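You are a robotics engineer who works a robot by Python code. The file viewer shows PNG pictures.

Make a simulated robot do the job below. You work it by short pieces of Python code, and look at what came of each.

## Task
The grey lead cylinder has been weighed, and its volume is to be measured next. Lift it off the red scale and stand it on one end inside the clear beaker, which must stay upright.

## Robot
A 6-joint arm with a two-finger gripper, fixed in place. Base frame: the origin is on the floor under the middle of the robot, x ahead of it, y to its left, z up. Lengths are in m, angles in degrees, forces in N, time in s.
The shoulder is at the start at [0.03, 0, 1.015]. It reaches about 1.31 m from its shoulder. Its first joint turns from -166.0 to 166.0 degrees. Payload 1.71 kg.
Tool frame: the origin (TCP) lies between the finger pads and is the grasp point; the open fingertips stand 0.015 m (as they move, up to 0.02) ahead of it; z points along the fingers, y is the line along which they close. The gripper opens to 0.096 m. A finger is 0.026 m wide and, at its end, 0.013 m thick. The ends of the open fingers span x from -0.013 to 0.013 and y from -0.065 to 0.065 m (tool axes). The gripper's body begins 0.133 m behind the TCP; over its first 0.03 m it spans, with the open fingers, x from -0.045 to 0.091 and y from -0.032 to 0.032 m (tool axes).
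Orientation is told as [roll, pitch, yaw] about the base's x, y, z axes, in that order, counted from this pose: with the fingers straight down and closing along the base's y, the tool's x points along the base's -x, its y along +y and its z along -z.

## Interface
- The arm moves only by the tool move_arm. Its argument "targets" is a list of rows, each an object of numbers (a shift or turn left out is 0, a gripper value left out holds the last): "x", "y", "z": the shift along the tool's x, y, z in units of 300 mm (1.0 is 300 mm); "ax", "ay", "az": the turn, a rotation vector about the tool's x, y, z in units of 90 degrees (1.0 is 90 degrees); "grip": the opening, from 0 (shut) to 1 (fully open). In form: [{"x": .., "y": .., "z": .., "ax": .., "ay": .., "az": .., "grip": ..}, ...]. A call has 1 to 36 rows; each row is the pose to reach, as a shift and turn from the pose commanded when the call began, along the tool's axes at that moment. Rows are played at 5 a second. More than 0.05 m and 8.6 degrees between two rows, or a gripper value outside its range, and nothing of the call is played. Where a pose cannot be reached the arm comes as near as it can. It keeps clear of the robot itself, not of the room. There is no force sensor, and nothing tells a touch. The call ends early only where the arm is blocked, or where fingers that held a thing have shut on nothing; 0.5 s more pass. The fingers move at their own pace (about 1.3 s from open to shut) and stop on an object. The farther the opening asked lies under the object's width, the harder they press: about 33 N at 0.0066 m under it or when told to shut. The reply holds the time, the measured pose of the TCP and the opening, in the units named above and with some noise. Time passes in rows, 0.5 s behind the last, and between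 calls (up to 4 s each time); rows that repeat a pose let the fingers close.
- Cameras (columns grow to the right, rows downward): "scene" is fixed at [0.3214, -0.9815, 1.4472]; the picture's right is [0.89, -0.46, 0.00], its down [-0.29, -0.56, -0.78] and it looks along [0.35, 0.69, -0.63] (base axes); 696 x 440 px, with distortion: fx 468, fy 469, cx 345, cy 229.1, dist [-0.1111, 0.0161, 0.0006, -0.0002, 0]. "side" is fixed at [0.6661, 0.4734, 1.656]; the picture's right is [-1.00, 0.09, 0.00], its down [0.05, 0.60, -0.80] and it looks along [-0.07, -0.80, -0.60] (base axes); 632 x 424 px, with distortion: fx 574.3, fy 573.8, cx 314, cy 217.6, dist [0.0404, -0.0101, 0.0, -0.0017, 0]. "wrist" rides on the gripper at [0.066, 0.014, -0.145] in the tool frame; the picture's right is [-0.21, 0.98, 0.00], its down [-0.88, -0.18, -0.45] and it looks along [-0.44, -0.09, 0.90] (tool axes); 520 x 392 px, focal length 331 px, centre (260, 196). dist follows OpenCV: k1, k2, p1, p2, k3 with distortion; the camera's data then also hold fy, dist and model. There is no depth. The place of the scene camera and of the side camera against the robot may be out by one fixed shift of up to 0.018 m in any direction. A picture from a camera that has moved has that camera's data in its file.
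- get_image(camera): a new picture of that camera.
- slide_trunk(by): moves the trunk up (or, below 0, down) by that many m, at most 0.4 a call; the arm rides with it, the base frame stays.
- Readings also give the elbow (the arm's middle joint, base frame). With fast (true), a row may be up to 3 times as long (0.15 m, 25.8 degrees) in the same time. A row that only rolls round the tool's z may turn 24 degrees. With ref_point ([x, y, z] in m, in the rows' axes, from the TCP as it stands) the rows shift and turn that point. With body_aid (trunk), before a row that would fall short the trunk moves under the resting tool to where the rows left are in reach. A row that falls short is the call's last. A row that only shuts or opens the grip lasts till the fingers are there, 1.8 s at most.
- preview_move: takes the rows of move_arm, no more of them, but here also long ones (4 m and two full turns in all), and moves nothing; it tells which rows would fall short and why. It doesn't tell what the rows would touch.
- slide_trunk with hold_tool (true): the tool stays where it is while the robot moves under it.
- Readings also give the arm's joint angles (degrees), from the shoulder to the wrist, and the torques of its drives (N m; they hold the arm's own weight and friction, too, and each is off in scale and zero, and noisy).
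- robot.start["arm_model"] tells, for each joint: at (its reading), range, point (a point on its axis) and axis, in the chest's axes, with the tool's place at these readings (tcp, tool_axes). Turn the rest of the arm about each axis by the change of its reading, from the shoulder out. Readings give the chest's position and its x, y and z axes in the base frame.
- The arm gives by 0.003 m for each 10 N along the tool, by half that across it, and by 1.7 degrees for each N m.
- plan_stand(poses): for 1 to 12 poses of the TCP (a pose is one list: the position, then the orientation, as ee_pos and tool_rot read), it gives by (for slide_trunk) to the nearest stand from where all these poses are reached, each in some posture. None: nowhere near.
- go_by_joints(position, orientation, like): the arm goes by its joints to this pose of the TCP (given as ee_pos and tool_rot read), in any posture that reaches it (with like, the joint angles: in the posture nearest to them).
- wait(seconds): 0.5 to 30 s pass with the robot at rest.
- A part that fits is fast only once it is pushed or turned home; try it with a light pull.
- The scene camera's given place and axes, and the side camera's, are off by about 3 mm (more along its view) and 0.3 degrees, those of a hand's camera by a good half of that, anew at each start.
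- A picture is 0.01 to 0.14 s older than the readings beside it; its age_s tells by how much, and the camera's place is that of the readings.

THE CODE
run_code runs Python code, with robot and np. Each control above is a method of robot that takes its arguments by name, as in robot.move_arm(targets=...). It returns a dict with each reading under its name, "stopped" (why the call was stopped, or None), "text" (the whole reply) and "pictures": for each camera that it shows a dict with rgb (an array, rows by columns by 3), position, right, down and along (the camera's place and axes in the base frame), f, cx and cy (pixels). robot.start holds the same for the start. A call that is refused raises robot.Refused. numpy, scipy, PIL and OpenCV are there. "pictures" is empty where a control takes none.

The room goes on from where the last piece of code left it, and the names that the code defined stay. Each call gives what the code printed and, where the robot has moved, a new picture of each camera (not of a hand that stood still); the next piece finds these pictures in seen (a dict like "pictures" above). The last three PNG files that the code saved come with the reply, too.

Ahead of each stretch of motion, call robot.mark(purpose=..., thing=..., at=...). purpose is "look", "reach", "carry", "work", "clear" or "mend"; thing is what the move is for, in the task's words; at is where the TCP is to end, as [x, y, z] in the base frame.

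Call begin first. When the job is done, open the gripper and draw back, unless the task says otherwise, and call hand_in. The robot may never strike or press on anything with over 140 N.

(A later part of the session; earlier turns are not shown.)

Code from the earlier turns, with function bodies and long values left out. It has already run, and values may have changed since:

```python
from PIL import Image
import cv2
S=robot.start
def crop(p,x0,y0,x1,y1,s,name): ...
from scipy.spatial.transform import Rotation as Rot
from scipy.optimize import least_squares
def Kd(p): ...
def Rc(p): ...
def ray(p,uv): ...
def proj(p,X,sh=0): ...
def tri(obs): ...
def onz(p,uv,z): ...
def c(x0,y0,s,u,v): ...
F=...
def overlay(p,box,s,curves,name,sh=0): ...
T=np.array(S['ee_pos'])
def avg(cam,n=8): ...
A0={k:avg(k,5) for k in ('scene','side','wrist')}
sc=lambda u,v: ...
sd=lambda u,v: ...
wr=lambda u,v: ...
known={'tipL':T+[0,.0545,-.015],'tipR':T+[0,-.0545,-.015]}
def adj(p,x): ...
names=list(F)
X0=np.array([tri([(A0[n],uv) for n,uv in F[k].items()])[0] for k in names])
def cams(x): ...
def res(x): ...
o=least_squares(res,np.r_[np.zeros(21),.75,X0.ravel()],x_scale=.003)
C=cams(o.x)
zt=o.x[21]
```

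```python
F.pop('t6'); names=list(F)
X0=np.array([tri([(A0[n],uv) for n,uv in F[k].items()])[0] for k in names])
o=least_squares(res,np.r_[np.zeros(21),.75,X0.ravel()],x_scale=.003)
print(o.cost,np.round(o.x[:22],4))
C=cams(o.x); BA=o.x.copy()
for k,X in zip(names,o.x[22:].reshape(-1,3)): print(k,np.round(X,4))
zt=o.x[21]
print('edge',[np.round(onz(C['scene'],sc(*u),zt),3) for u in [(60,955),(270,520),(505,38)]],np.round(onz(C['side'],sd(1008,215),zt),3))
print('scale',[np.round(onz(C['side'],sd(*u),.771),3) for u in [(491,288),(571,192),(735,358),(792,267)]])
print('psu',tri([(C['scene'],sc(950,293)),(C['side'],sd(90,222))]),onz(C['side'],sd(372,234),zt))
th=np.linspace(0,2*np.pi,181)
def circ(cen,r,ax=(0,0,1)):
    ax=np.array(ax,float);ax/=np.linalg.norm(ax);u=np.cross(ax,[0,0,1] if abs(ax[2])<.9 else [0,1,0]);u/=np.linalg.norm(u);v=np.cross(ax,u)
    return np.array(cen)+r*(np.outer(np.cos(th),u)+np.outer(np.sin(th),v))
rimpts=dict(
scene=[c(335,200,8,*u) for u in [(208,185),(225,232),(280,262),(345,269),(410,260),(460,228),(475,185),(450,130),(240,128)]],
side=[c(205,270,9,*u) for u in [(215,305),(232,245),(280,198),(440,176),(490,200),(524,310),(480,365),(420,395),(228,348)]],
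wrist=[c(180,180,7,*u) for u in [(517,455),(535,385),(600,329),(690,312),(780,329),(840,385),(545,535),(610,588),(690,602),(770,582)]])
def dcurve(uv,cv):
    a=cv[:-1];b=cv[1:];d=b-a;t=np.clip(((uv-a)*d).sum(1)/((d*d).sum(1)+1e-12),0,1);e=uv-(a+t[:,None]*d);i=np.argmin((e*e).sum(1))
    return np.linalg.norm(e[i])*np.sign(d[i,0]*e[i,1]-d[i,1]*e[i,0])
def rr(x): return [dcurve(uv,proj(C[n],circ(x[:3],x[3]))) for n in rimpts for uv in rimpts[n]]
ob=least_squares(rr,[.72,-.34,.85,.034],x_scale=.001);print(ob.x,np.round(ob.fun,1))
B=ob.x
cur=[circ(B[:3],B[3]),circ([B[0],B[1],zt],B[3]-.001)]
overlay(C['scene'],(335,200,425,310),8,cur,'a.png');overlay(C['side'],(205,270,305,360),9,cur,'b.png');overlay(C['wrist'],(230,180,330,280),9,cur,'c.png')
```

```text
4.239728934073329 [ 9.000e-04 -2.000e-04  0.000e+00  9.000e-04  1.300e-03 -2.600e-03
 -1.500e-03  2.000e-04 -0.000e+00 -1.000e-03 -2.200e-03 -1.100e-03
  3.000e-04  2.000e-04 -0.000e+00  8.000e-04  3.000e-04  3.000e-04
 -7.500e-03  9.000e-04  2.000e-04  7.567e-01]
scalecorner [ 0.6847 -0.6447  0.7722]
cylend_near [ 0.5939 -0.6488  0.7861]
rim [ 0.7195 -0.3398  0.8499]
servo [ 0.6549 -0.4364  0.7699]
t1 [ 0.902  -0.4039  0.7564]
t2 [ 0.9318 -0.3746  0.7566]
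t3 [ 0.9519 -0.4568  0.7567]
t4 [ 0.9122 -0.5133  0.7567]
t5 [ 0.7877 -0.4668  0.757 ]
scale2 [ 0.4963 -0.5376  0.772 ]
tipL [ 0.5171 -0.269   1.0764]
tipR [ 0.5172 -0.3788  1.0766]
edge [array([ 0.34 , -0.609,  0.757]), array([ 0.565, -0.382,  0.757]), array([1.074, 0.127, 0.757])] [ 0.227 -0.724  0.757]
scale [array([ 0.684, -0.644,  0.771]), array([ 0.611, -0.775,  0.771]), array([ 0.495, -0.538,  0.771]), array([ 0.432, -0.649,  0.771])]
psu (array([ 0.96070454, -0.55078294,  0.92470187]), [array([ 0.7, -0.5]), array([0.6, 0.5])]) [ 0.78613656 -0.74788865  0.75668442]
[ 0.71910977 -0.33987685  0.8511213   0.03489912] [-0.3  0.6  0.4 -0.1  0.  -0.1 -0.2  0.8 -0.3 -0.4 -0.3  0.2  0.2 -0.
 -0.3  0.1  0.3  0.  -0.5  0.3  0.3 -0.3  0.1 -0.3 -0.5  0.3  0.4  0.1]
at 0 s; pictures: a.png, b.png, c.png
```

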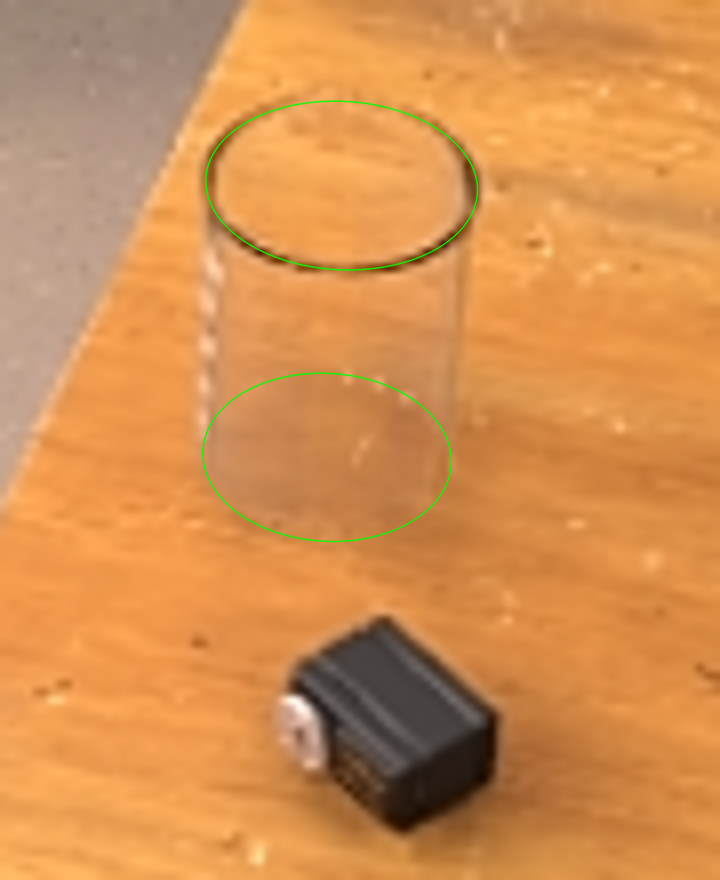

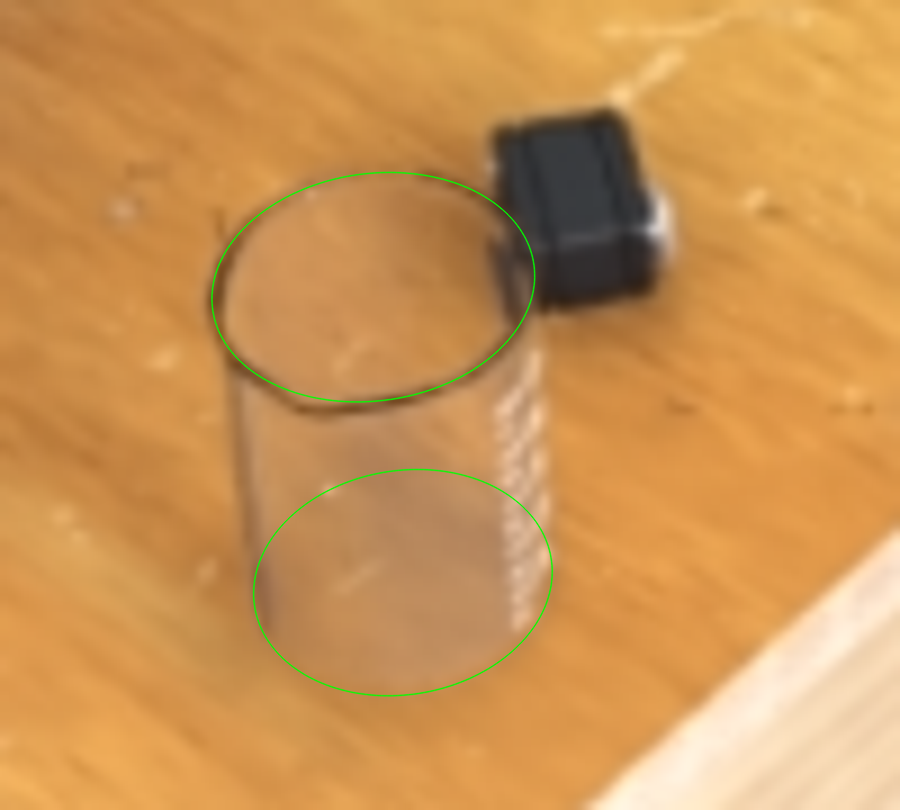

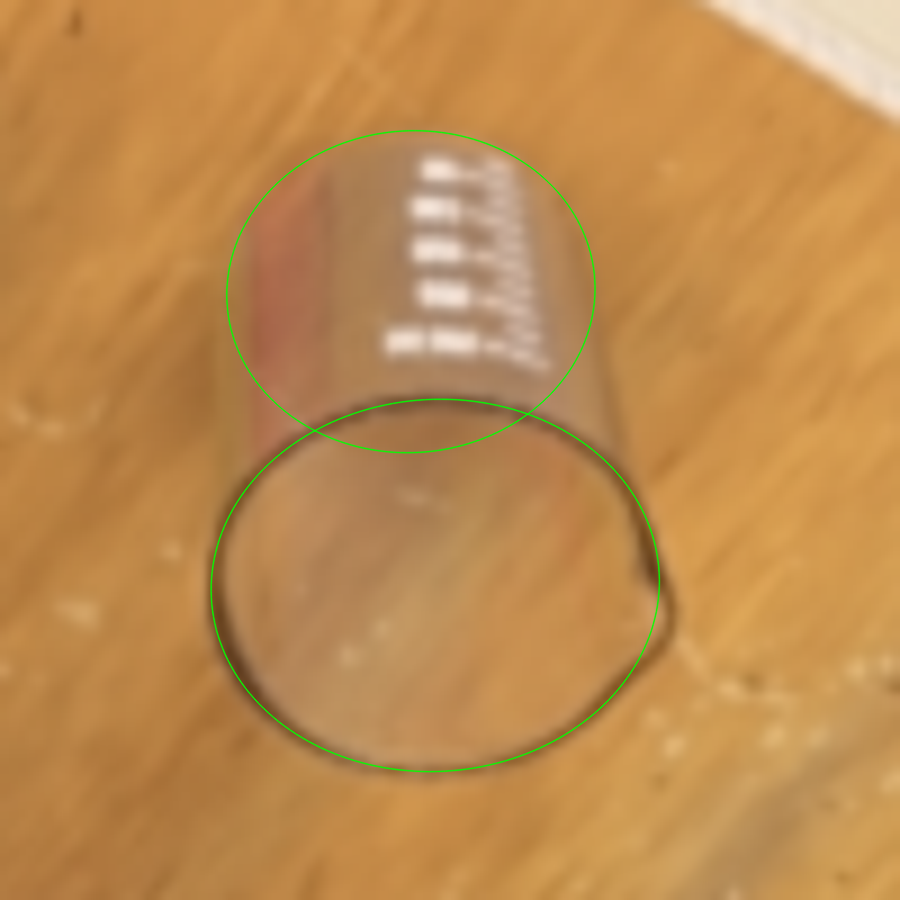

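```python
cylpts=dict(
scene=[c(380,350,9,*u) for u in [(255,210),(400,248),(550,293),(652,322),(650,390),(625,465),(595,481),(450,436),(300,390),(210,360),(222,290)]],
side=[c(250,190,9,*u) for u in [(220,250),(240,205),(275,196),(370,250),(460,296),(481,335),(462,380),(430,392),(330,338),(235,288)]],
wrist=[c(10,160,9,*u) for u in [(345,205),(410,184),(480,210),(535,265),(470,410),(405,545),(380,608),(320,630),(240,608),(190,555),(240,445),(300,305)]])
def cylcur(x):
    a=np.array([np.cos(x[3]),np.sin(x[3]),0]);return [circ(x[:3],x[5],a),circ(x[:3]+a*x[4],x[5],a)]
def hull(p,cur):
    uv=np.vstack([proj(p,X) for X in cur]);from scipy.spatial import ConvexHull
    h=uv[ConvexHull(uv).vertices];return np.vstack([h,h[:1]])
def rc(x):
    r=[]
    for n in cylpts:
        h=hull(C[n],cylcur(x)); r+=[dcurve(uv,h) for uv in cylpts[n]]
    return r
oc=least_squares(rc,[.594,-.649,.786,-.75,.07,.013],x_scale=[.001]*3+[.02,.001,.001]);print(oc.x,np.degrees(oc.x[3]),np.round(oc.fun,1))
CY=oc.x;cur=cylcur(CY)
overlay(C['scene'],(380,350,480,430),9,cur,'a.png');overlay(C['wrist'],(10,160,110,240),9,cur,'c.png')
im=Image.new('RGB',(1500,900))
im.paste(Image.fromarray(A0['scene']['rgb'][0:180,180:320]).resize((700,900),Image.BICUBIC),(0,0))
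im.paste(Image.fromarray(A0['side']['rgb'][10:235,300:500]).resize((800,900),Image.BICUBIC),(700,0));im.save('b.png')
```

```text
[ 0.59368997 -0.64816891  0.7860042  -0.80926375  0.07524213  0.01456927] -46.36739717718963 [-0.1 -0.3  0.1  0.2 -0.3  0.4 -0.1  0.3  0.7  0.5  0.2  0.3 -0.   0.5
  0.8  0.6  0.3 -0.3  0.1  0.1 -0.1 -0.5 -0.8  0.   0.   0.2  0.2 -0.5
 -0.2  0.3 -0.6 -0.1 -0.3]
at 0 s; pictures: a.png, c.png, b.png
```

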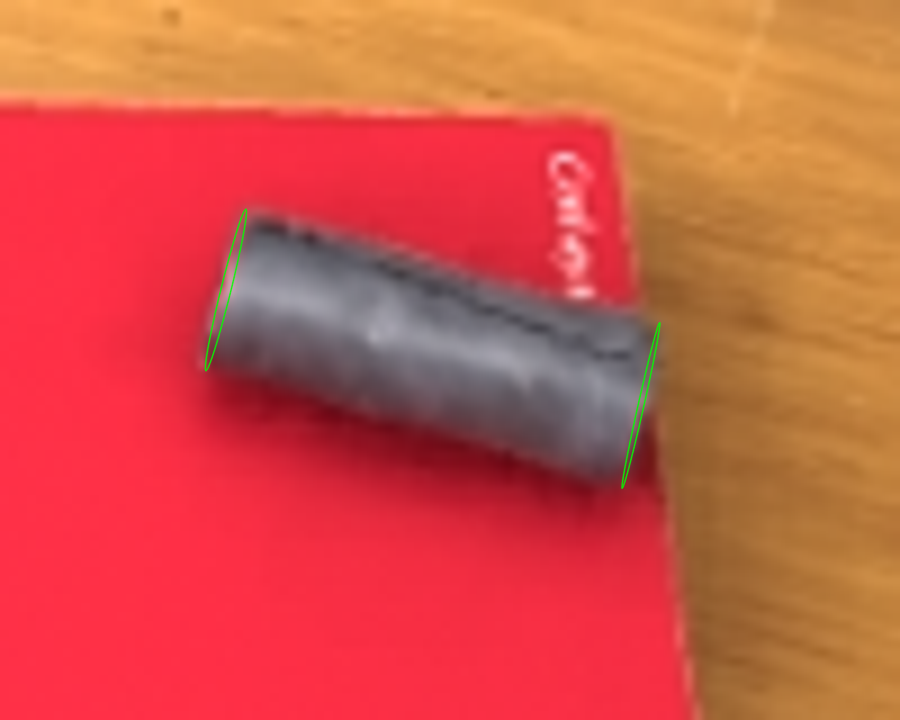

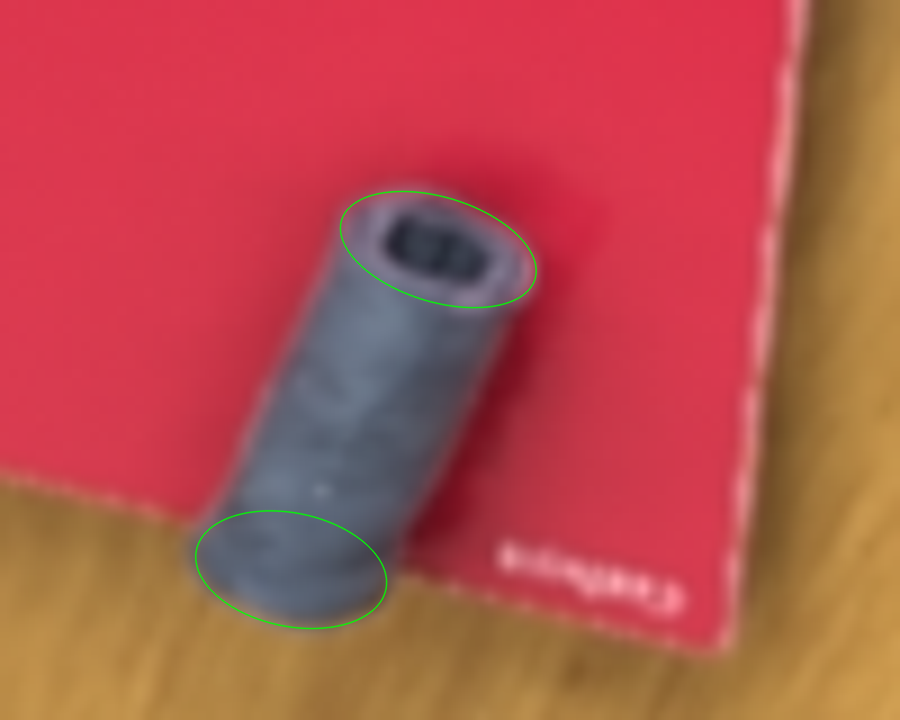

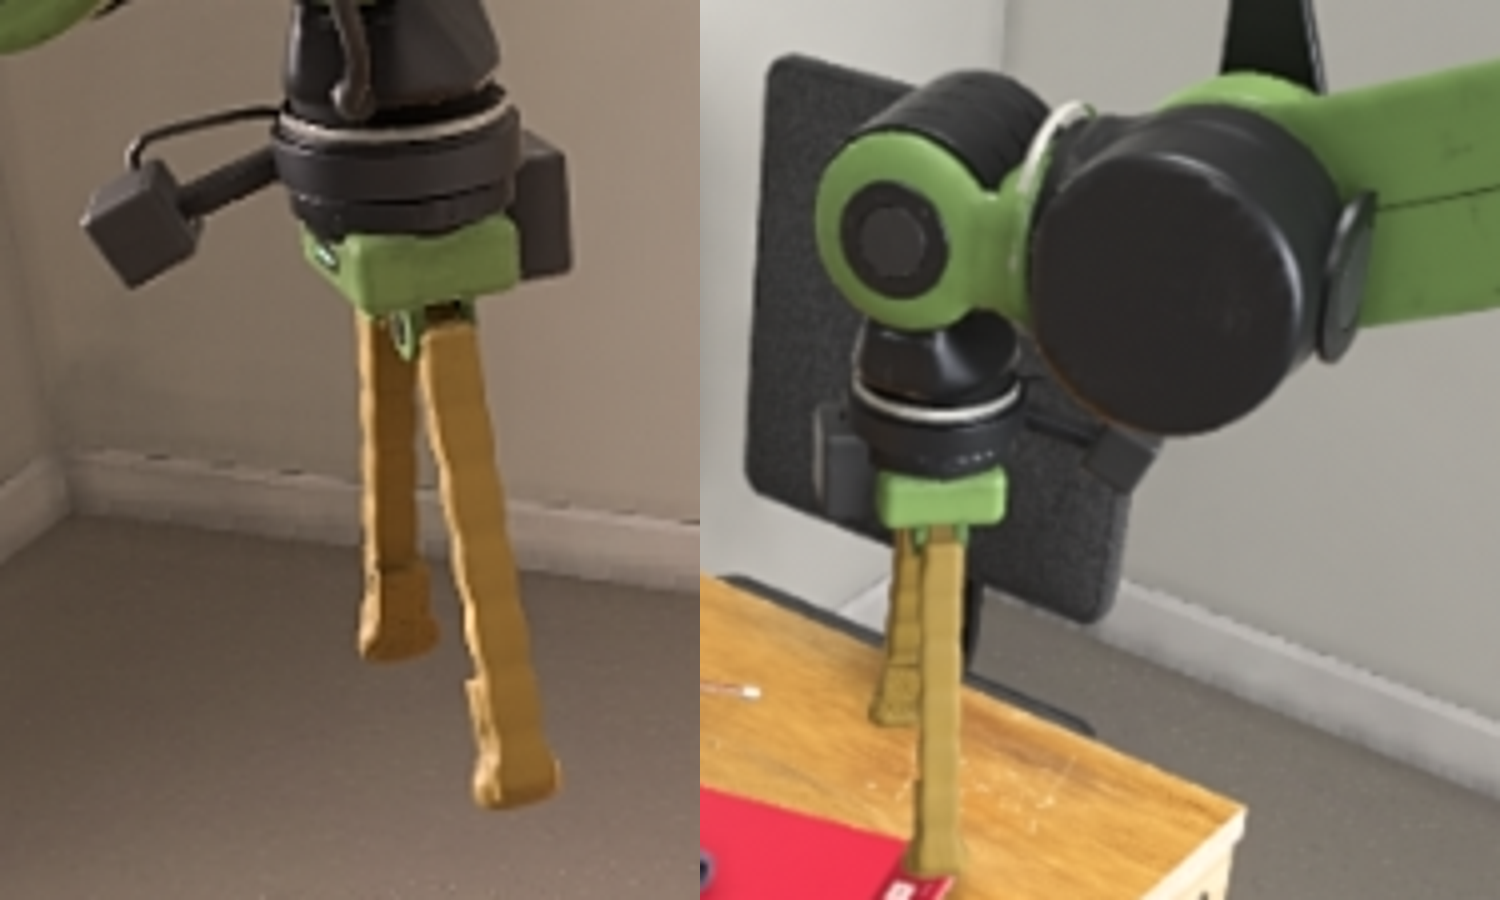

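```python
R0=np.diag([-1.,1,-1])
def Rof(rpy): return Rot.from_euler('xyz',rpy,degrees=True).as_matrix()@R0
def rpyof(R): return Rot.from_matrix(R@R0.T).as_euler('xyz',degrees=True)
def Rgr(head,pitch):
    h,t=np.radians([head,pitch]);a=np.array([np.cos(h),np.sin(h),0]);u=np.array([0,0,1.])
    z=a*np.cos(t)-u*np.sin(t);x=a*np.sin(t)+u*np.cos(t);return np.c_[x,np.cross(z,x),z]
AX=np.array([.0308,-.0005])
def Rj(j1,j5,j6,j7):
    r=lambda a,d:Rot.from_rotvec(np.array(a)*np.radians(d)).as_matrix()
    return r([0,0,-1],j1)@r([1,0,0],j5)@r([0,1,0],j6-89.3)@r([0,0,-1],j7)@R0
def wik(p,R,g):
    w=p-.252*R[:,2];j1=-np.degrees(np.arctan2(w[1]-AX[1],w[0]-AX[0]))
    o=least_squares(lambda q:Rot.from_matrix(Rj(j1,*q).T@R).as_rotvec(),g);return np.r_[j1,o.x],w
print(wik(T,Rof(S['tool_rot']),[0,90,-30]))
head=np.degrees(CY[3]);a=np.array([np.cos(CY[3]),np.sin(CY[3]),0])
G=CY[:3]+a*.012;G[2]=.7915
for pt in (12,13,15,20):
    print(pt,wik(G,Rgr(head,pt),[0,15,170]))
print('box',tri([(C['scene'],c(180,0,5,570,272)),(C['side'],c(300,10,4,115,500))]),T)
for z in (1.225,1.235,1.245): print(onz(C['scene'],c(180,0,5,570,272),z)-T, onz(C['side'],c(300,10,4,128,515),z)-T)
print('pad rear',tri([(C['wrist'],c(100,100,3,778,328)),(C['scene'],c(230,90,9,232,218))])[0]-T)
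print(robot.plan_stand(poses=[list(G)+list(rpyof(Rgr(head,13))),[.719,-.34,.82]+list(rpyof(Rgr(-10,103))),[.719,-.34,.95]+list(rpyof(Rgr(-10,103)))])['text'])
```

```text
(array([ 3.36231996e+01,  2.78969862e-02,  8.94386425e+01, -3.36230786e+01]), array([ 0.51763982, -0.32423982,  1.34349923]))
12 (array([ 49.9974224 ,  16.5870046 ,  11.82931435, 163.03133812]), array([ 0.43188228, -0.47844758,  0.84389375]))
13 (array([ 49.99189623,  15.313585  ,  12.7874276 , 164.27331952]), array([ 0.43253915, -0.47913657,  0.84818767]))
15 (array([ 49.97960366,  13.23165977,  14.71909489, 166.29262938]), array([ 0.4340075 , -0.48067674,  0.8567224 ]))
20 (array([ 49.94194076,   9.72026815,  19.60403911, 169.64924522]), array([ 0.43856914, -0.48546147,  0.87768908]))
box (array([ 0.56389292, -0.32857152,  1.21761349]), [array([-0.8,  0.3]), array([-0.7, -0.2])]) [ 0.5172 -0.3238  1.0915]
[ 0.04009421 -0.02513106  0.1335    ] [0.04358268 0.0219985  0.1335    ]
[ 0.02919117 -0.05353164  0.1435    ] [0.04581469 0.04000296 0.1435    ]
[ 0.01828813 -0.08193222  0.1535    ] [0.0480467  0.05800742 0.1535    ]
pad rear [-0.00261471  0.03987731  0.02747636]
by: 0.0
at 0 s; pictures: scene, wrist, side
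```

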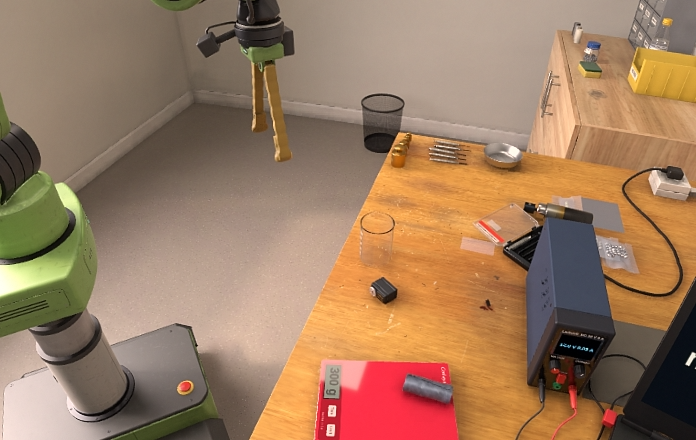

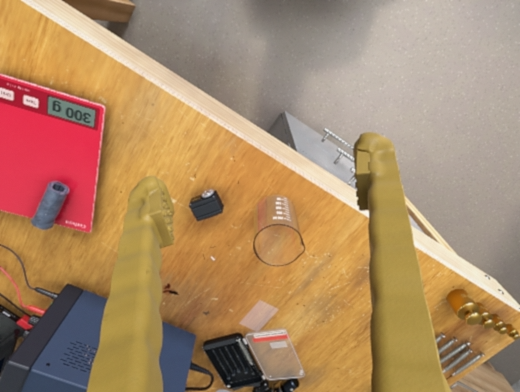

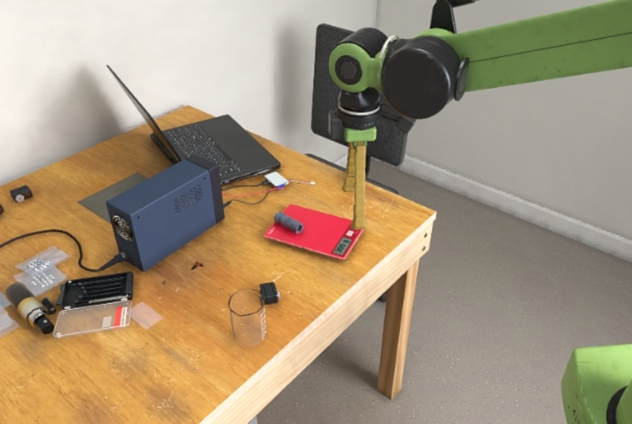

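```python
def rows(path,p0,Rr):
    out=[]
    for p,R,g in path:
        d=Rr.T@(p-p0)/.3;v=Rot.from_matrix(Rr.T@R).as_rotvec(degrees=True)/90
        r=dict(x=d[0],y=d[1],z=d[2],ax=v[0],ay=v[1],az=v[2])
        if g is not None:r['grip']=g
        out.append({k:float(v) for k,v in r.items()})
    return out
def steps(path,p0,Rr):
    L=[(p0,Rr,0)]+path
    return max(np.linalg.norm(b[0]-a[0]) for a,b in zip(L,L[1:])),max(np.degrees(Rot.from_matrix(a[1].T@b[1]).magnitude()) for a,b in zip(L,L[1:]))
def trap(n,k=4):
    v=np.minimum(1,np.minimum(np.arange(1,n+1),np.arange(n,0,-1))/k);return np.cumsum(v)/v.sum()
def bez(Pn,s):
    Pn=[np.array(p,float) for p in Pn]
    while len(Pn)>1:Pn=[(1-s)*a+s*b for a,b in zip(Pn,Pn[1:])]
    return Pn[0]
PT=14
Rg=Rgr(head,PT);pre=G-.04*a+[0,0,.028]
Rs=Rof(S['tool_rot']);q0,_=wik(T,Rs,[0,90,-30]);q1,_=wik(pre,Rg,[0,15,170])
body=np.array([[x,y,z] for x in(-.045,.091) for y in(-.035,.035) for z in(-.133,-.17)]+[[x,y,.02] for x in(-.013,.013) for y in(-.065,.065)])
path=[]
for s in trap(30):
    p=bez([T,pre-.03*a+[0,0,.10],pre],s);R=Rj(*(q0+(q1-q0)*s));path.append((p,R,1-.42*s))
    q,w=wik(p,R,(q0+(q1-q0)*s)[1:]);print(np.round(p,3),np.round(q),np.round(w,3),round((p+body@R.T)[:,2].min(),3))
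print(steps(path,T,Rs))
rw=rows(path,T,Rs);print(robot.preview_move(targets=rw)['text'])
```

```text
[ 0.518 -0.329  1.088] [ 34.   0.  89. -32.] [ 0.515 -0.328  1.34 ] 1.068
[ 0.519 -0.339  1.082] [ 35.   0.  87. -29.] [ 0.511 -0.336  1.334] 1.061
[ 0.521 -0.354  1.073] [ 36.   1.  85. -24.] [ 0.504 -0.347  1.324] 1.051
[ 0.524 -0.374  1.06 ] [ 38.   2.  83. -18.] [ 0.496 -0.362  1.31 ] 1.038
[ 0.526 -0.393  1.048] [ 39.   3.  80. -12.] [ 0.487 -0.375  1.296] 1.025
[ 0.529 -0.411  1.036] [41.  4. 77. -5.] [ 0.479 -0.387  1.282] 1.011
[ 0.531 -0.428  1.024] [42.  4. 74.  1.] [ 0.47  -0.399  1.267] 0.996
[ 0.534 -0.445  1.013] [43.  6. 72.  8.] [ 0.463 -0.409  1.252] 0.981
[ 0.536 -0.461  1.002] [45.  7. 69. 15.] [ 0.455 -0.419  1.236] 0.966
[ 0.539 -0.476  0.99 ] [46.  8. 66. 21.] [ 0.448 -0.427  1.22 ] 0.951
[ 0.541 -0.49   0.979] [47.  9. 64. 28.] [ 0.441 -0.435  1.204] 0.936
[ 0.543 -0.504  0.969] [48. 10. 61. 35.] [ 0.434 -0.442  1.187] 0.921
[ 0.545 -0.517  0.958] [48. 11. 58. 42.] [ 0.428 -0.448  1.17 ] 0.907
[ 0.548 -0.529  0.948] [49. 12. 56. 49.] [ 0.423 -0.453  1.153] 0.893
[ 0.55  -0.541  0.938] [50. 13. 53. 56.] [ 0.418 -0.458  1.135] 0.881
[ 0.552 -0.552  0.928] [50. 14. 50. 63.] [ 0.413 -0.461  1.117] 0.869
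[ 0.554 -0.562  0.918] [51. 16. 48. 70.] [ 0.409 -0.464  1.099] 0.858
[ 0.556 -0.572  0.908] [51. 17. 45. 77.] [ 0.405 -0.466  1.081] 0.846
[ 0.558 -0.58   0.899] [52. 18. 42. 84.] [ 0.402 -0.468  1.062] 0.836
[ 0.56  -0.588  0.89 ] [52. 18. 39. 92.] [ 0.4   -0.468  1.043] 0.826
[ 0.562 -0.596  0.881] [52. 19. 36. 99.] [ 0.398 -0.469  1.024] 0.819
[ 0.563 -0.602  0.872] [ 52.  20.  34. 107.] [ 0.397 -0.468  1.005] 0.812
[ 0.565 -0.608  0.863] [ 52.  20.  31. 115.] [ 0.397 -0.467  0.986] 0.807
[ 0.567 -0.613  0.855] [ 52.  20.  28. 123.] [ 0.397 -0.465  0.967] 0.803
[ 0.569 -0.618  0.847] [ 52.  20.  25. 131.] [ 0.398 -0.463  0.948] 0.801
[ 0.57  -0.622  0.839] [ 51.  20.  22. 139.] [ 0.399 -0.46   0.928] 0.8
[ 0.572 -0.625  0.831] [ 51.  19.  18. 149.] [ 0.401 -0.457  0.909] 0.8
[ 0.573 -0.626  0.825] [ 51.  17.  16. 156.] [ 0.403 -0.454  0.895] 0.801
[ 0.574 -0.627  0.821] [ 50.  16.  15. 162.] [ 0.405 -0.452  0.885] 0.802
[ 0.574 -0.628  0.82 ] [ 50.  15.  14. 164.] [ 0.406 -0.451  0.88 ] 0.802
(np.float64(0.023216657285719346), np.float64(8.657826071603937))
would fall short: row 24, 25, 26, 27, 28, 29, 30 (row 24: joint 6 at its end (1 is at the shoulder); short by 0.001 m and 29.0 degrees; the last pose is in reach with the trunk moved by -0.05 m; with body_aid the robot looks for a place from which the rows are in reach)
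at 0 s; pictures: scene, wrist, side
```

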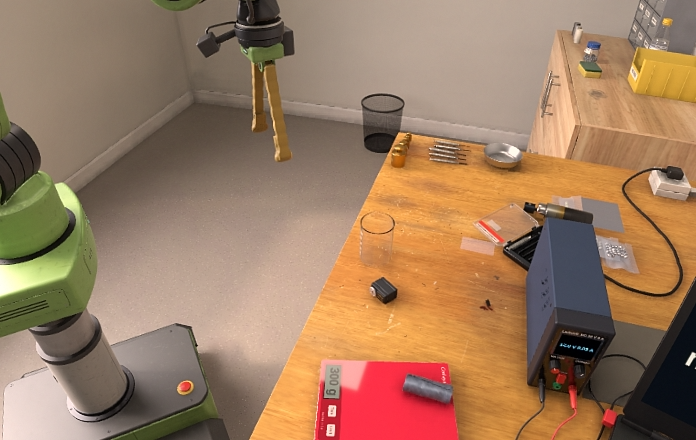

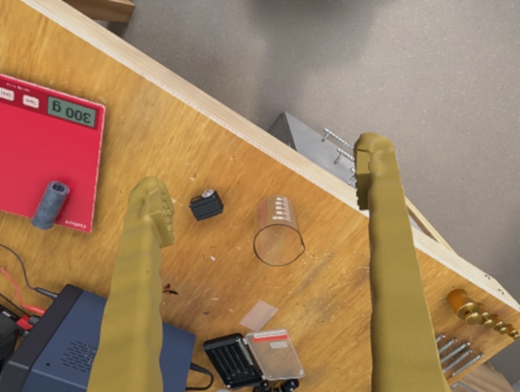

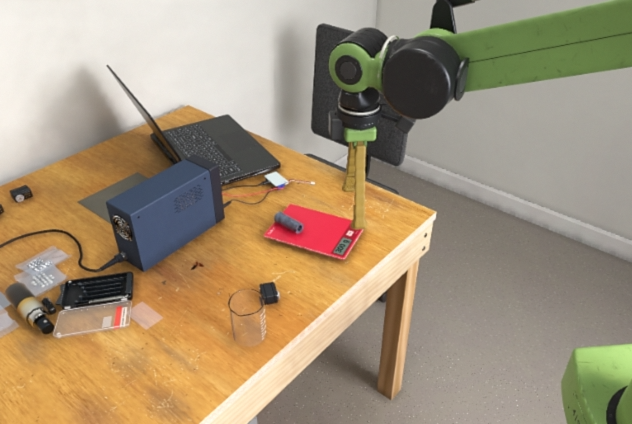

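```python
def mk(pre,Rg,n=31,dz=0,g1=.58):
    q1,_=wik(pre,Rg,[0,15,170]);path=[]
    for s in trap(n):
        p=bez([T,pre-.03*a+[0,0,.10+dz],pre+[0,0,dz]],s);path.append((p,Rj(*(q0+(q1-q0)*s)),1-(1-g1)*s))
    return path
for dz in (0,.03,.05,.08,.1,.13,.16):
    path=mk(pre,Rg,dz=dz)+[(pre+(G-pre)*s+[0,0,dz],Rg,.58) for s in (.33,.66,1)]
    r=robot.preview_move(targets=rows(path,T,Rs));print(dz,r['text'])
print(robot.plan_stand(poses=[list(pre)+list(rpyof(Rg))])['text'])
print(robot.plan_stand(poses=[list(G)+list(rpyof(Rg))])['text'])
print(rpyof(Rg))
```

```text
0 would fall short: row 25, 26, 27, 28, 29, 30, 31, 32, 33, 34 (row 25: joint 6 at its end (1 is at the shoulder); short by 0.003 m and 28.0 degrees; another posture of the arm reaches the last pose; with body_aid the robot looks for a place from which the rows are in reach)
0.03 would fall short: row 25, 26, 27, 28, 29, 30, 31, 32, 33, 34 (row 25: joint 6 at its end (1 is at the shoulder); short by 0.003 m and 28.0 degrees; another posture of the arm reaches the last pose; with body_aid the robot looks for a place from which the rows are in reach)
0.05 would fall short: row 25, 26, 27, 28, 29, 30, 31, 32, 33, 34 (row 25: joint 6 at its end (1 is at the shoulder); short by 0.003 m and 28.0 degrees; another posture of the arm reaches the last pose; with body_aid the robot looks for a place from which the rows are in reach)
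0.08 would fall short: row 25, 26, 27, 28, 29, 30, 31, 32, 33, 34 (row 25: joint 6 at its end (1 is at the shoulder); short by 0.003 m and 28.0 degrees; another posture of the arm reaches the last pose; with body_aid the robot looks for a place from which the rows are in reach)
0.1 would fall short: row 25, 26, 27, 28, 29, 30, 31, 32, 33, 34 (row 25: joint 6 at its end (1 is at the shoulder); short by 0.003 m and 28.0 degrees; another posture of the arm reaches the last pose; with body_aid the robot looks for a place from which the rows are in reach)
0.13 would fall short: row 25, 26, 27, 28, 29, 30, 31, 32, 33, 34 (row 25: joint 6 at its end (1 is at the shoulder); short by 0.003 m and 28.0 degrees; another posture of the arm reaches the last pose; with body_aid the robot looks for a place from which the rows are in reach)
0.16 would fall short: row 25, 26, 27, 28, 29, 30, 31, 32, 33, 34 (row 25: joint 6 at its end (1 is at the shoulder); short by 0.003 m and 28.0 degrees; another posture of the arm reaches the last pose; with body_aid the robot looks for a place from which the rows are in reach)
by: -0.1
by: 0.0
[-1.27222187e-14  7.60000000e+01  1.33632603e+02]
at 0 s; pictures: scene, wrist, side
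```

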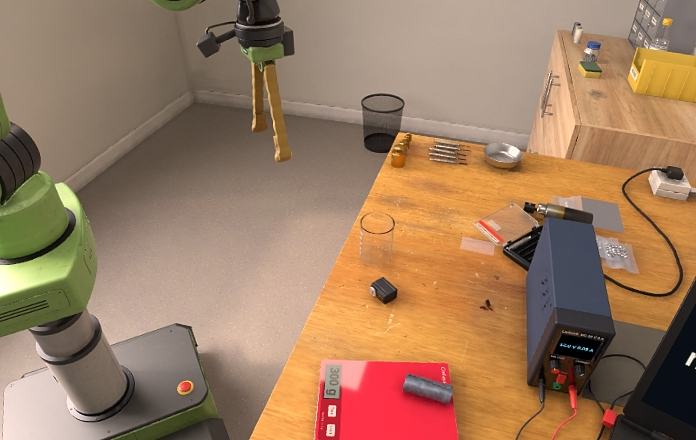

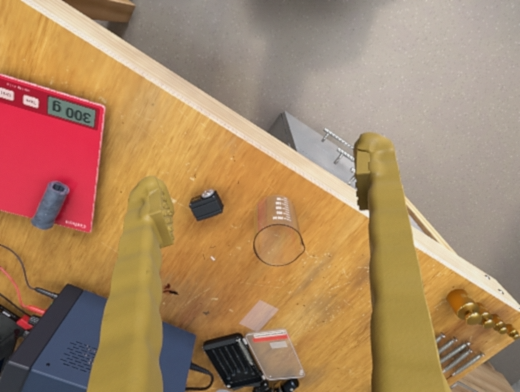

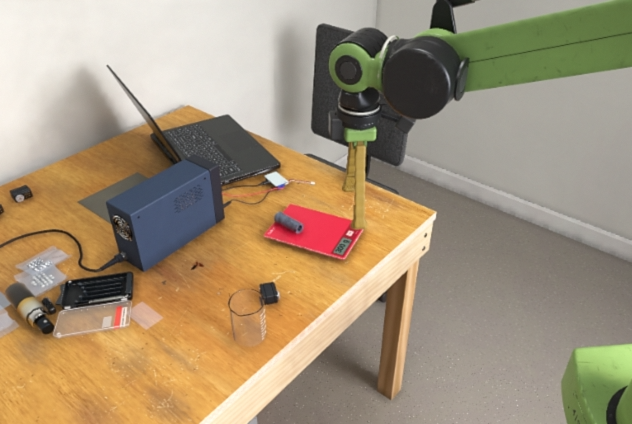

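```python
def rows(path,p0,Rr):
    out=[];last=np.zeros(3)
    for p,R,g in path:
        d=Rr.T@(p-p0)/.3;v=Rot.from_matrix(Rr.T@R).as_rotvec(degrees=True)/90
        n=np.linalg.norm(v)
        if n>1e-6:
            v2=v-4*v/n
            if np.linalg.norm(v2-last)<np.linalg.norm(v-last):v=v2
        last=v
        r=dict(x=d[0],y=d[1],z=d[2],ax=v[0],ay=v[1],az=v[2])
        if g is not None:r['grip']=g
        out.append({k:float(v) for k,v in r.items()})
    return out
for dz in (0,.03,.05,.08,.1,.13,.16):
    path=mk(pre,Rg,dz=dz)+[(pre+(G-pre)*s+[0,0,dz],Rg,.58) for s in (.33,.66,1)]
    r=robot.preview_move(targets=rows(path,T,Rs));print(dz,r['text'])
```

```text
0 every row is in reach
0.03 every row is in reach
0.05 every row is in reach
0.08 every row is in reach
0.1 every row is in reach
0.13 every row is in reach
0.16 every row is in reach
at 0 s; pictures: scene, wrist, side
```

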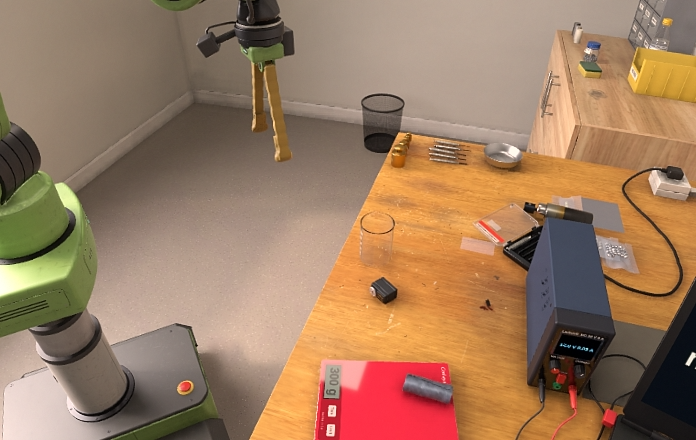

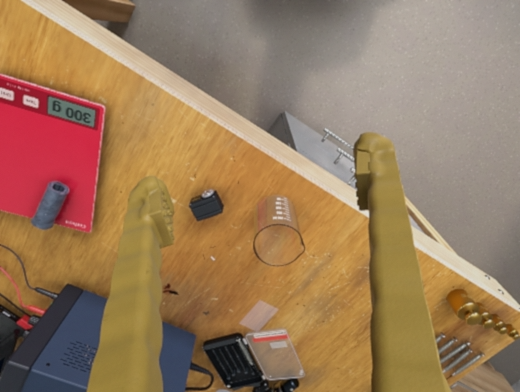

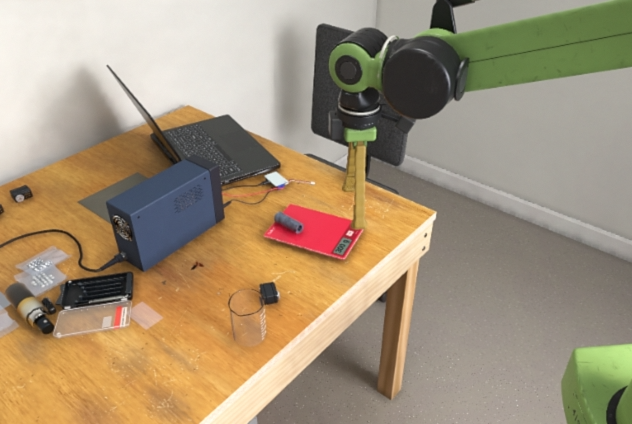

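```python
cmd=[T.copy(),Rs.copy()]
def go(path):
    global last
    print('steps',steps(path,*cmd))
    last=robot.move_arm(targets=rows(path,*cmd));cmd[0],cmd[1]=path[-1][0].copy(),path[-1][1].copy()
    print(last['text'],last['stopped'])
    print('err',np.round(np.array(last['ee_pos'])-cmd[0],4),np.round(Rot.from_matrix(Rof(last['tool_rot'])@cmd[1].T).as_rotvec(degrees=True),2))
robot.mark(purpose='reach',thing='grey lead cylinder',at=[float(v) for v in G])
go(mk(pre,Rg,n=32,g1=.54))
```

```text
steps (np.float64(0.021706729316543293), np.float64(8.060764851651347))
time: 7.5
ee_pos: [0.5752, -0.6293, 0.8238]
tool_rot: [6.7, 75.2, 140.8]
gripper_width: 0.0529
joint angles: [51.4, 48.9, 0.0, 167.1, 20.8, 15.1, 157.4]
joint torques: [-0.69, -27.09, 0.64, -8.79, 0.16, -1.32, 0.22]
elbow: [0.2634, -0.2925, 1.3423]
joints allow a turn about the tool's z of: [10.0, -330.0]
trunk travel left (down, up): [-0.182, 0.208]
chest position: [0.0166, -0.0006, 1.0147]
chest axes: [[0.9999, 0.0001, -0.0156], [-0.0001, 1.0, 0.0001], [0.0156, -0.0001, 0.9999]] None
err [ 0.0008 -0.0014  0.0043] [-0.68  1.72  0.68]
at 7 s; pictures: scene, wrist, side
```

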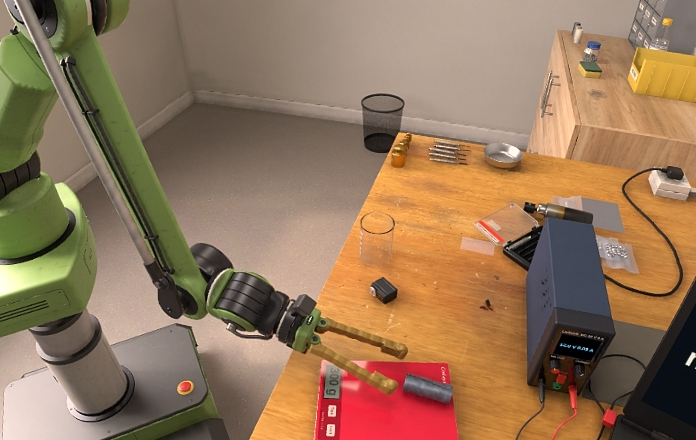

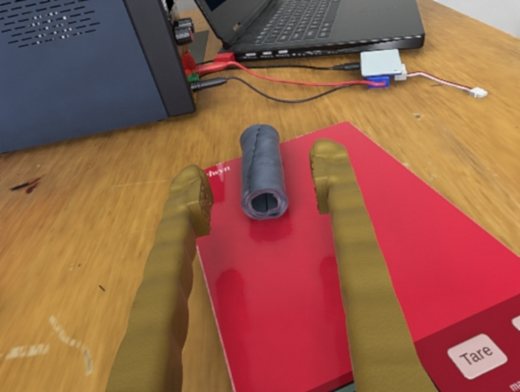

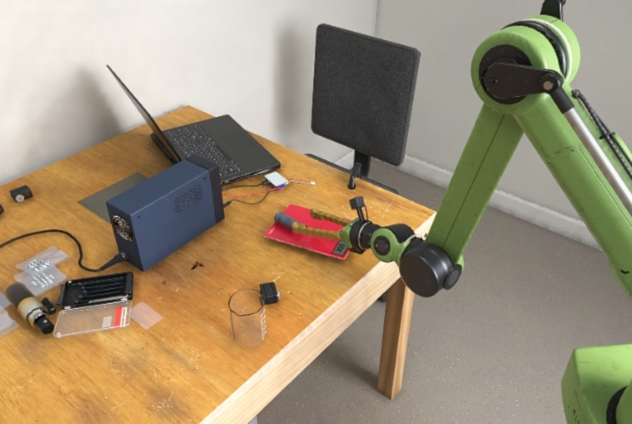

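```python
A1={k:avg(k,3) for k in ('scene','side','wrist')}
r=robot.get_image(camera='wrist');print(r['text'],{k:v for k,v in r.items() if k not in('text','pictures')})
for p in (seen['wrist'],A1['wrist']):print(p['position'],p['along'],p['right'])
def fix(A): return dict(scene=adj(A['scene'],np.r_[BA[0:3]+BA[18:21],BA[3:6]]),side=adj(A['side'],np.r_[BA[6:9]+BA[18:21],BA[9:12]]),wrist=A['wrist'])
C1=fix(A1)
T1=np.array(last['ee_pos']);R1=Rof(last['tool_rot'])
def fing(p,R,w):
    cur=[]
    for sg in (1,-1):
        cur.append(p+np.array([[-.013,sg*w/2,.017],[.013,sg*w/2,.017],[.013,sg*(w/2+.013),.017],[-.013,sg*(w/2+.013),.017],[-.013,sg*w/2,.017]])@R.T)
        cur.append(p+np.array([[0,sg*w/2,0]])@R.T)
    return cur
scl=np.array([[.6847,-.6447,.772],[.611,-.775,.772],[.432,-.649,.772],[.4963,-.5376,.772],[.6847,-.6447,.772]])
cur=cylcur(CY)+fing(T1,R1,.0529)+[scl[[1,0]],np.array([scl[0],scl[0]*.3+scl[3]*.7])]
overlay(C1['wrist'],(150,100,390,260),5,cur,'a.png')
overlay(C1['scene'],(260,280,470,430),6,cur,'b.png')
overlay(C1['side'],(250,180,420,290),7,cur,'c.png')
```

```text
taken {'stopped': None, 'taken': ''}
[ 0.4801 -0.5459  0.9234] [ 0.5797 -0.4903 -0.6507] [-0.7405 -0.6503 -0.1698]
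[ 0.4801 -0.5459  0.9234] [ 0.5797 -0.4903 -0.6507] [-0.7405 -0.6503 -0.1698]
at 7 s; pictures: a.png, b.png, c.png
```

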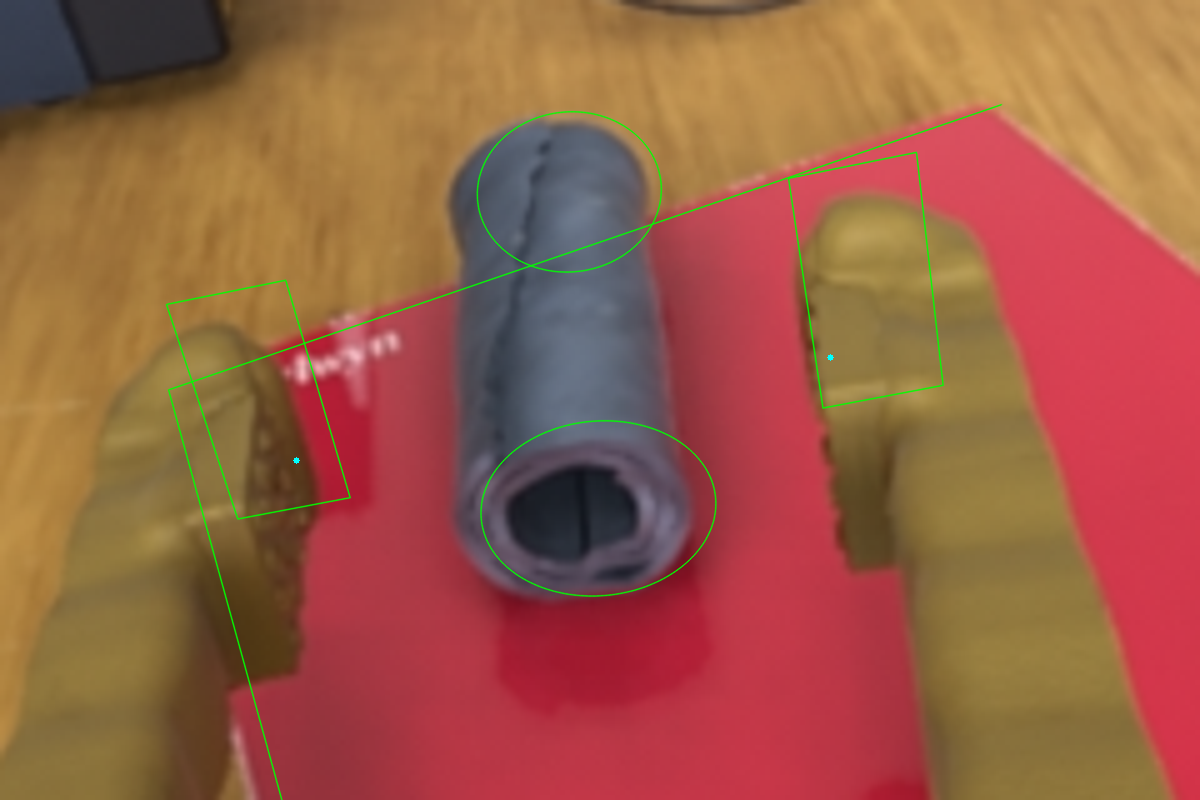

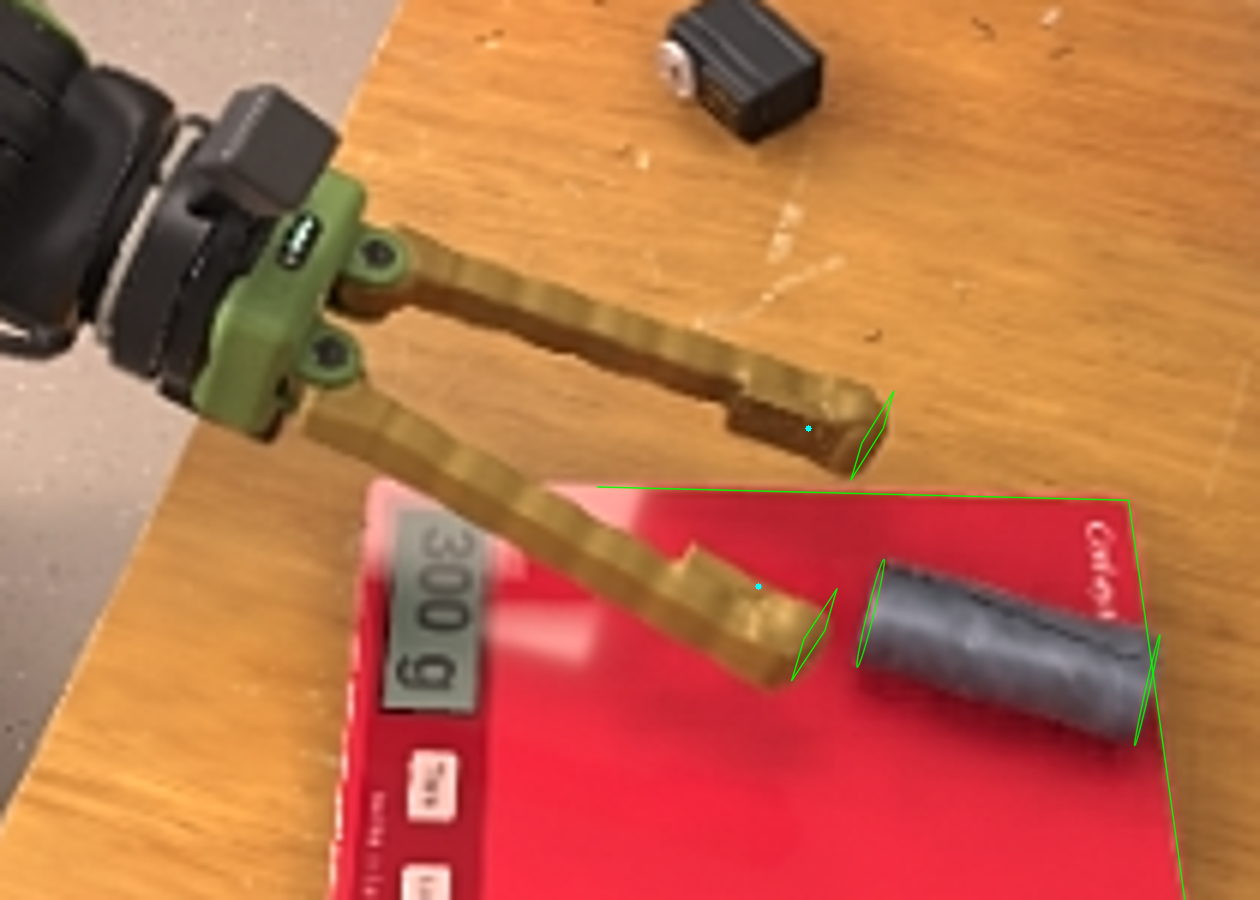

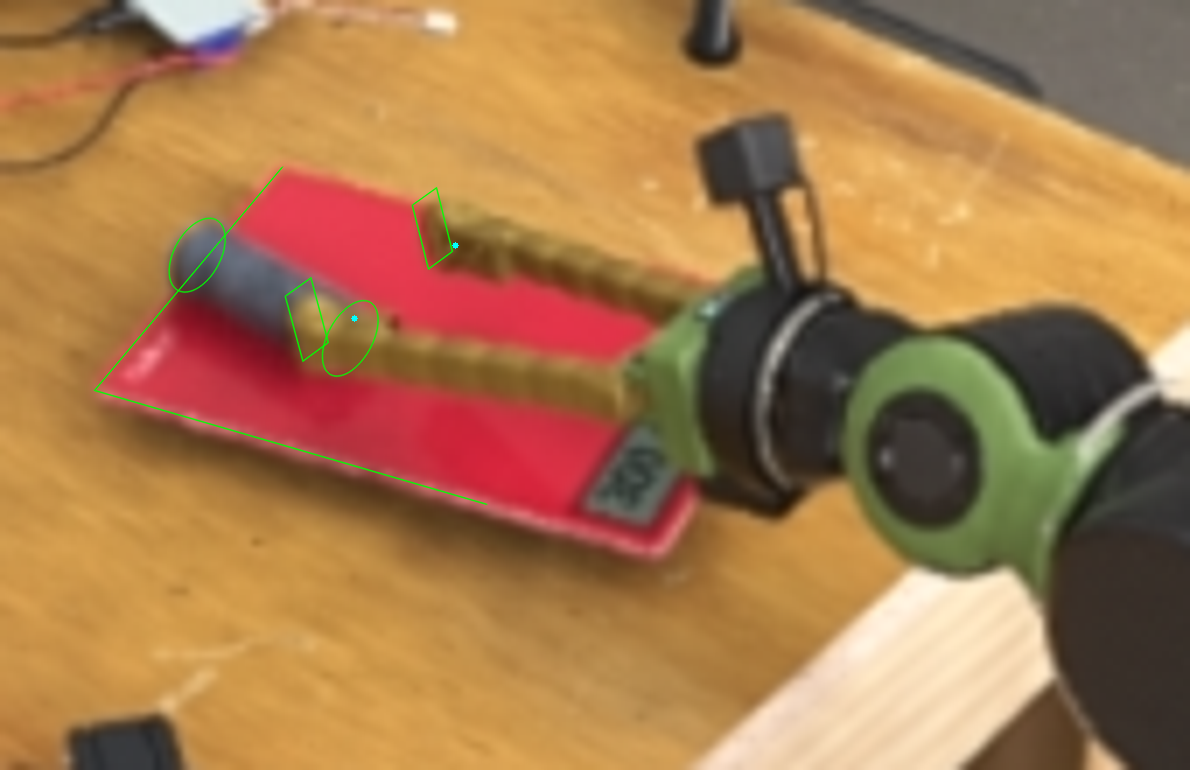

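```python
def intool(p,Tp,R):
    q=dict(p);q['position']=R.T@(p['position']-Tp)
    for k in('right','down','along'):q[k]=R.T@p[k]
    return q
W1=intool(A1['wrist'],T1,R1);W0=intool(A0['wrist'],T,Rs)
print(W1['position'],W0['position'],W1['along'],W0['along'])
def rect(p,o,u,v,nu,nv,res=.0001,grid=.005):
    U,V=np.meshgrid(np.arange(nu)*res,np.arange(nv)*res);X=np.array(o)+U[...,None]*np.array(u)+V[...,None]*np.array(v)
    Xc=(X.reshape(-1,3)-p['position'])@Rc(p).T;K,d=Kd(p);x=Xc[:,0]/Xc[:,2];y=Xc[:,1]/Xc[:,2];r2=x*x+y*y;k=1+d[0]*r2+d[1]*r2*r2
    xx=x*k+2*d[2]*x*y+d[3]*(r2+2*x*x);yy=y*k+d[2]*(r2+2*y*y)+2*d[3]*x*y
    im=cv2.remap(p['rgb'],(xx*K[0,0]+K[0,2]).reshape(nv,nu).astype('f4'),(yy*K[1,1]+K[1,2]).reshape(nv,nu).astype('f4'),cv2.INTER_CUBIC)
    g=int(round(grid/res));im=im.astype(float);im[::g]=im[::g]*.6+100;im[:,::g]=im[:,::g]*.6+100
    return im.astype(np.uint8)
Image.fromarray(rect(W1,[.007,-.055,.03],[0,1,0],[0,0,-1],1100,1000)).save('a.png')
Image.fromarray(rect(intool(C1['scene'],T1,R1),[0,-.055,.03],[0,1,0],[0,0,-1],733,1200,res=.00015,grid=.015)).save('b.png')
Image.fromarray(rect(intool(C['side'],T,Rs),[-.03,.055,.03],[1,0,0],[0,-.29,-.957],600,1000)).save('c.png')
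```

```text
[ 0.0640051   0.01273377 -0.14717652] [ 0.06585402  0.0148539  -0.14545958] [-0.43519818 -0.09154626  0.89558835] [-0.4354635  -0.0942627   0.89527818]
at 7 s; pictures: a.png, b.png, c.png
```

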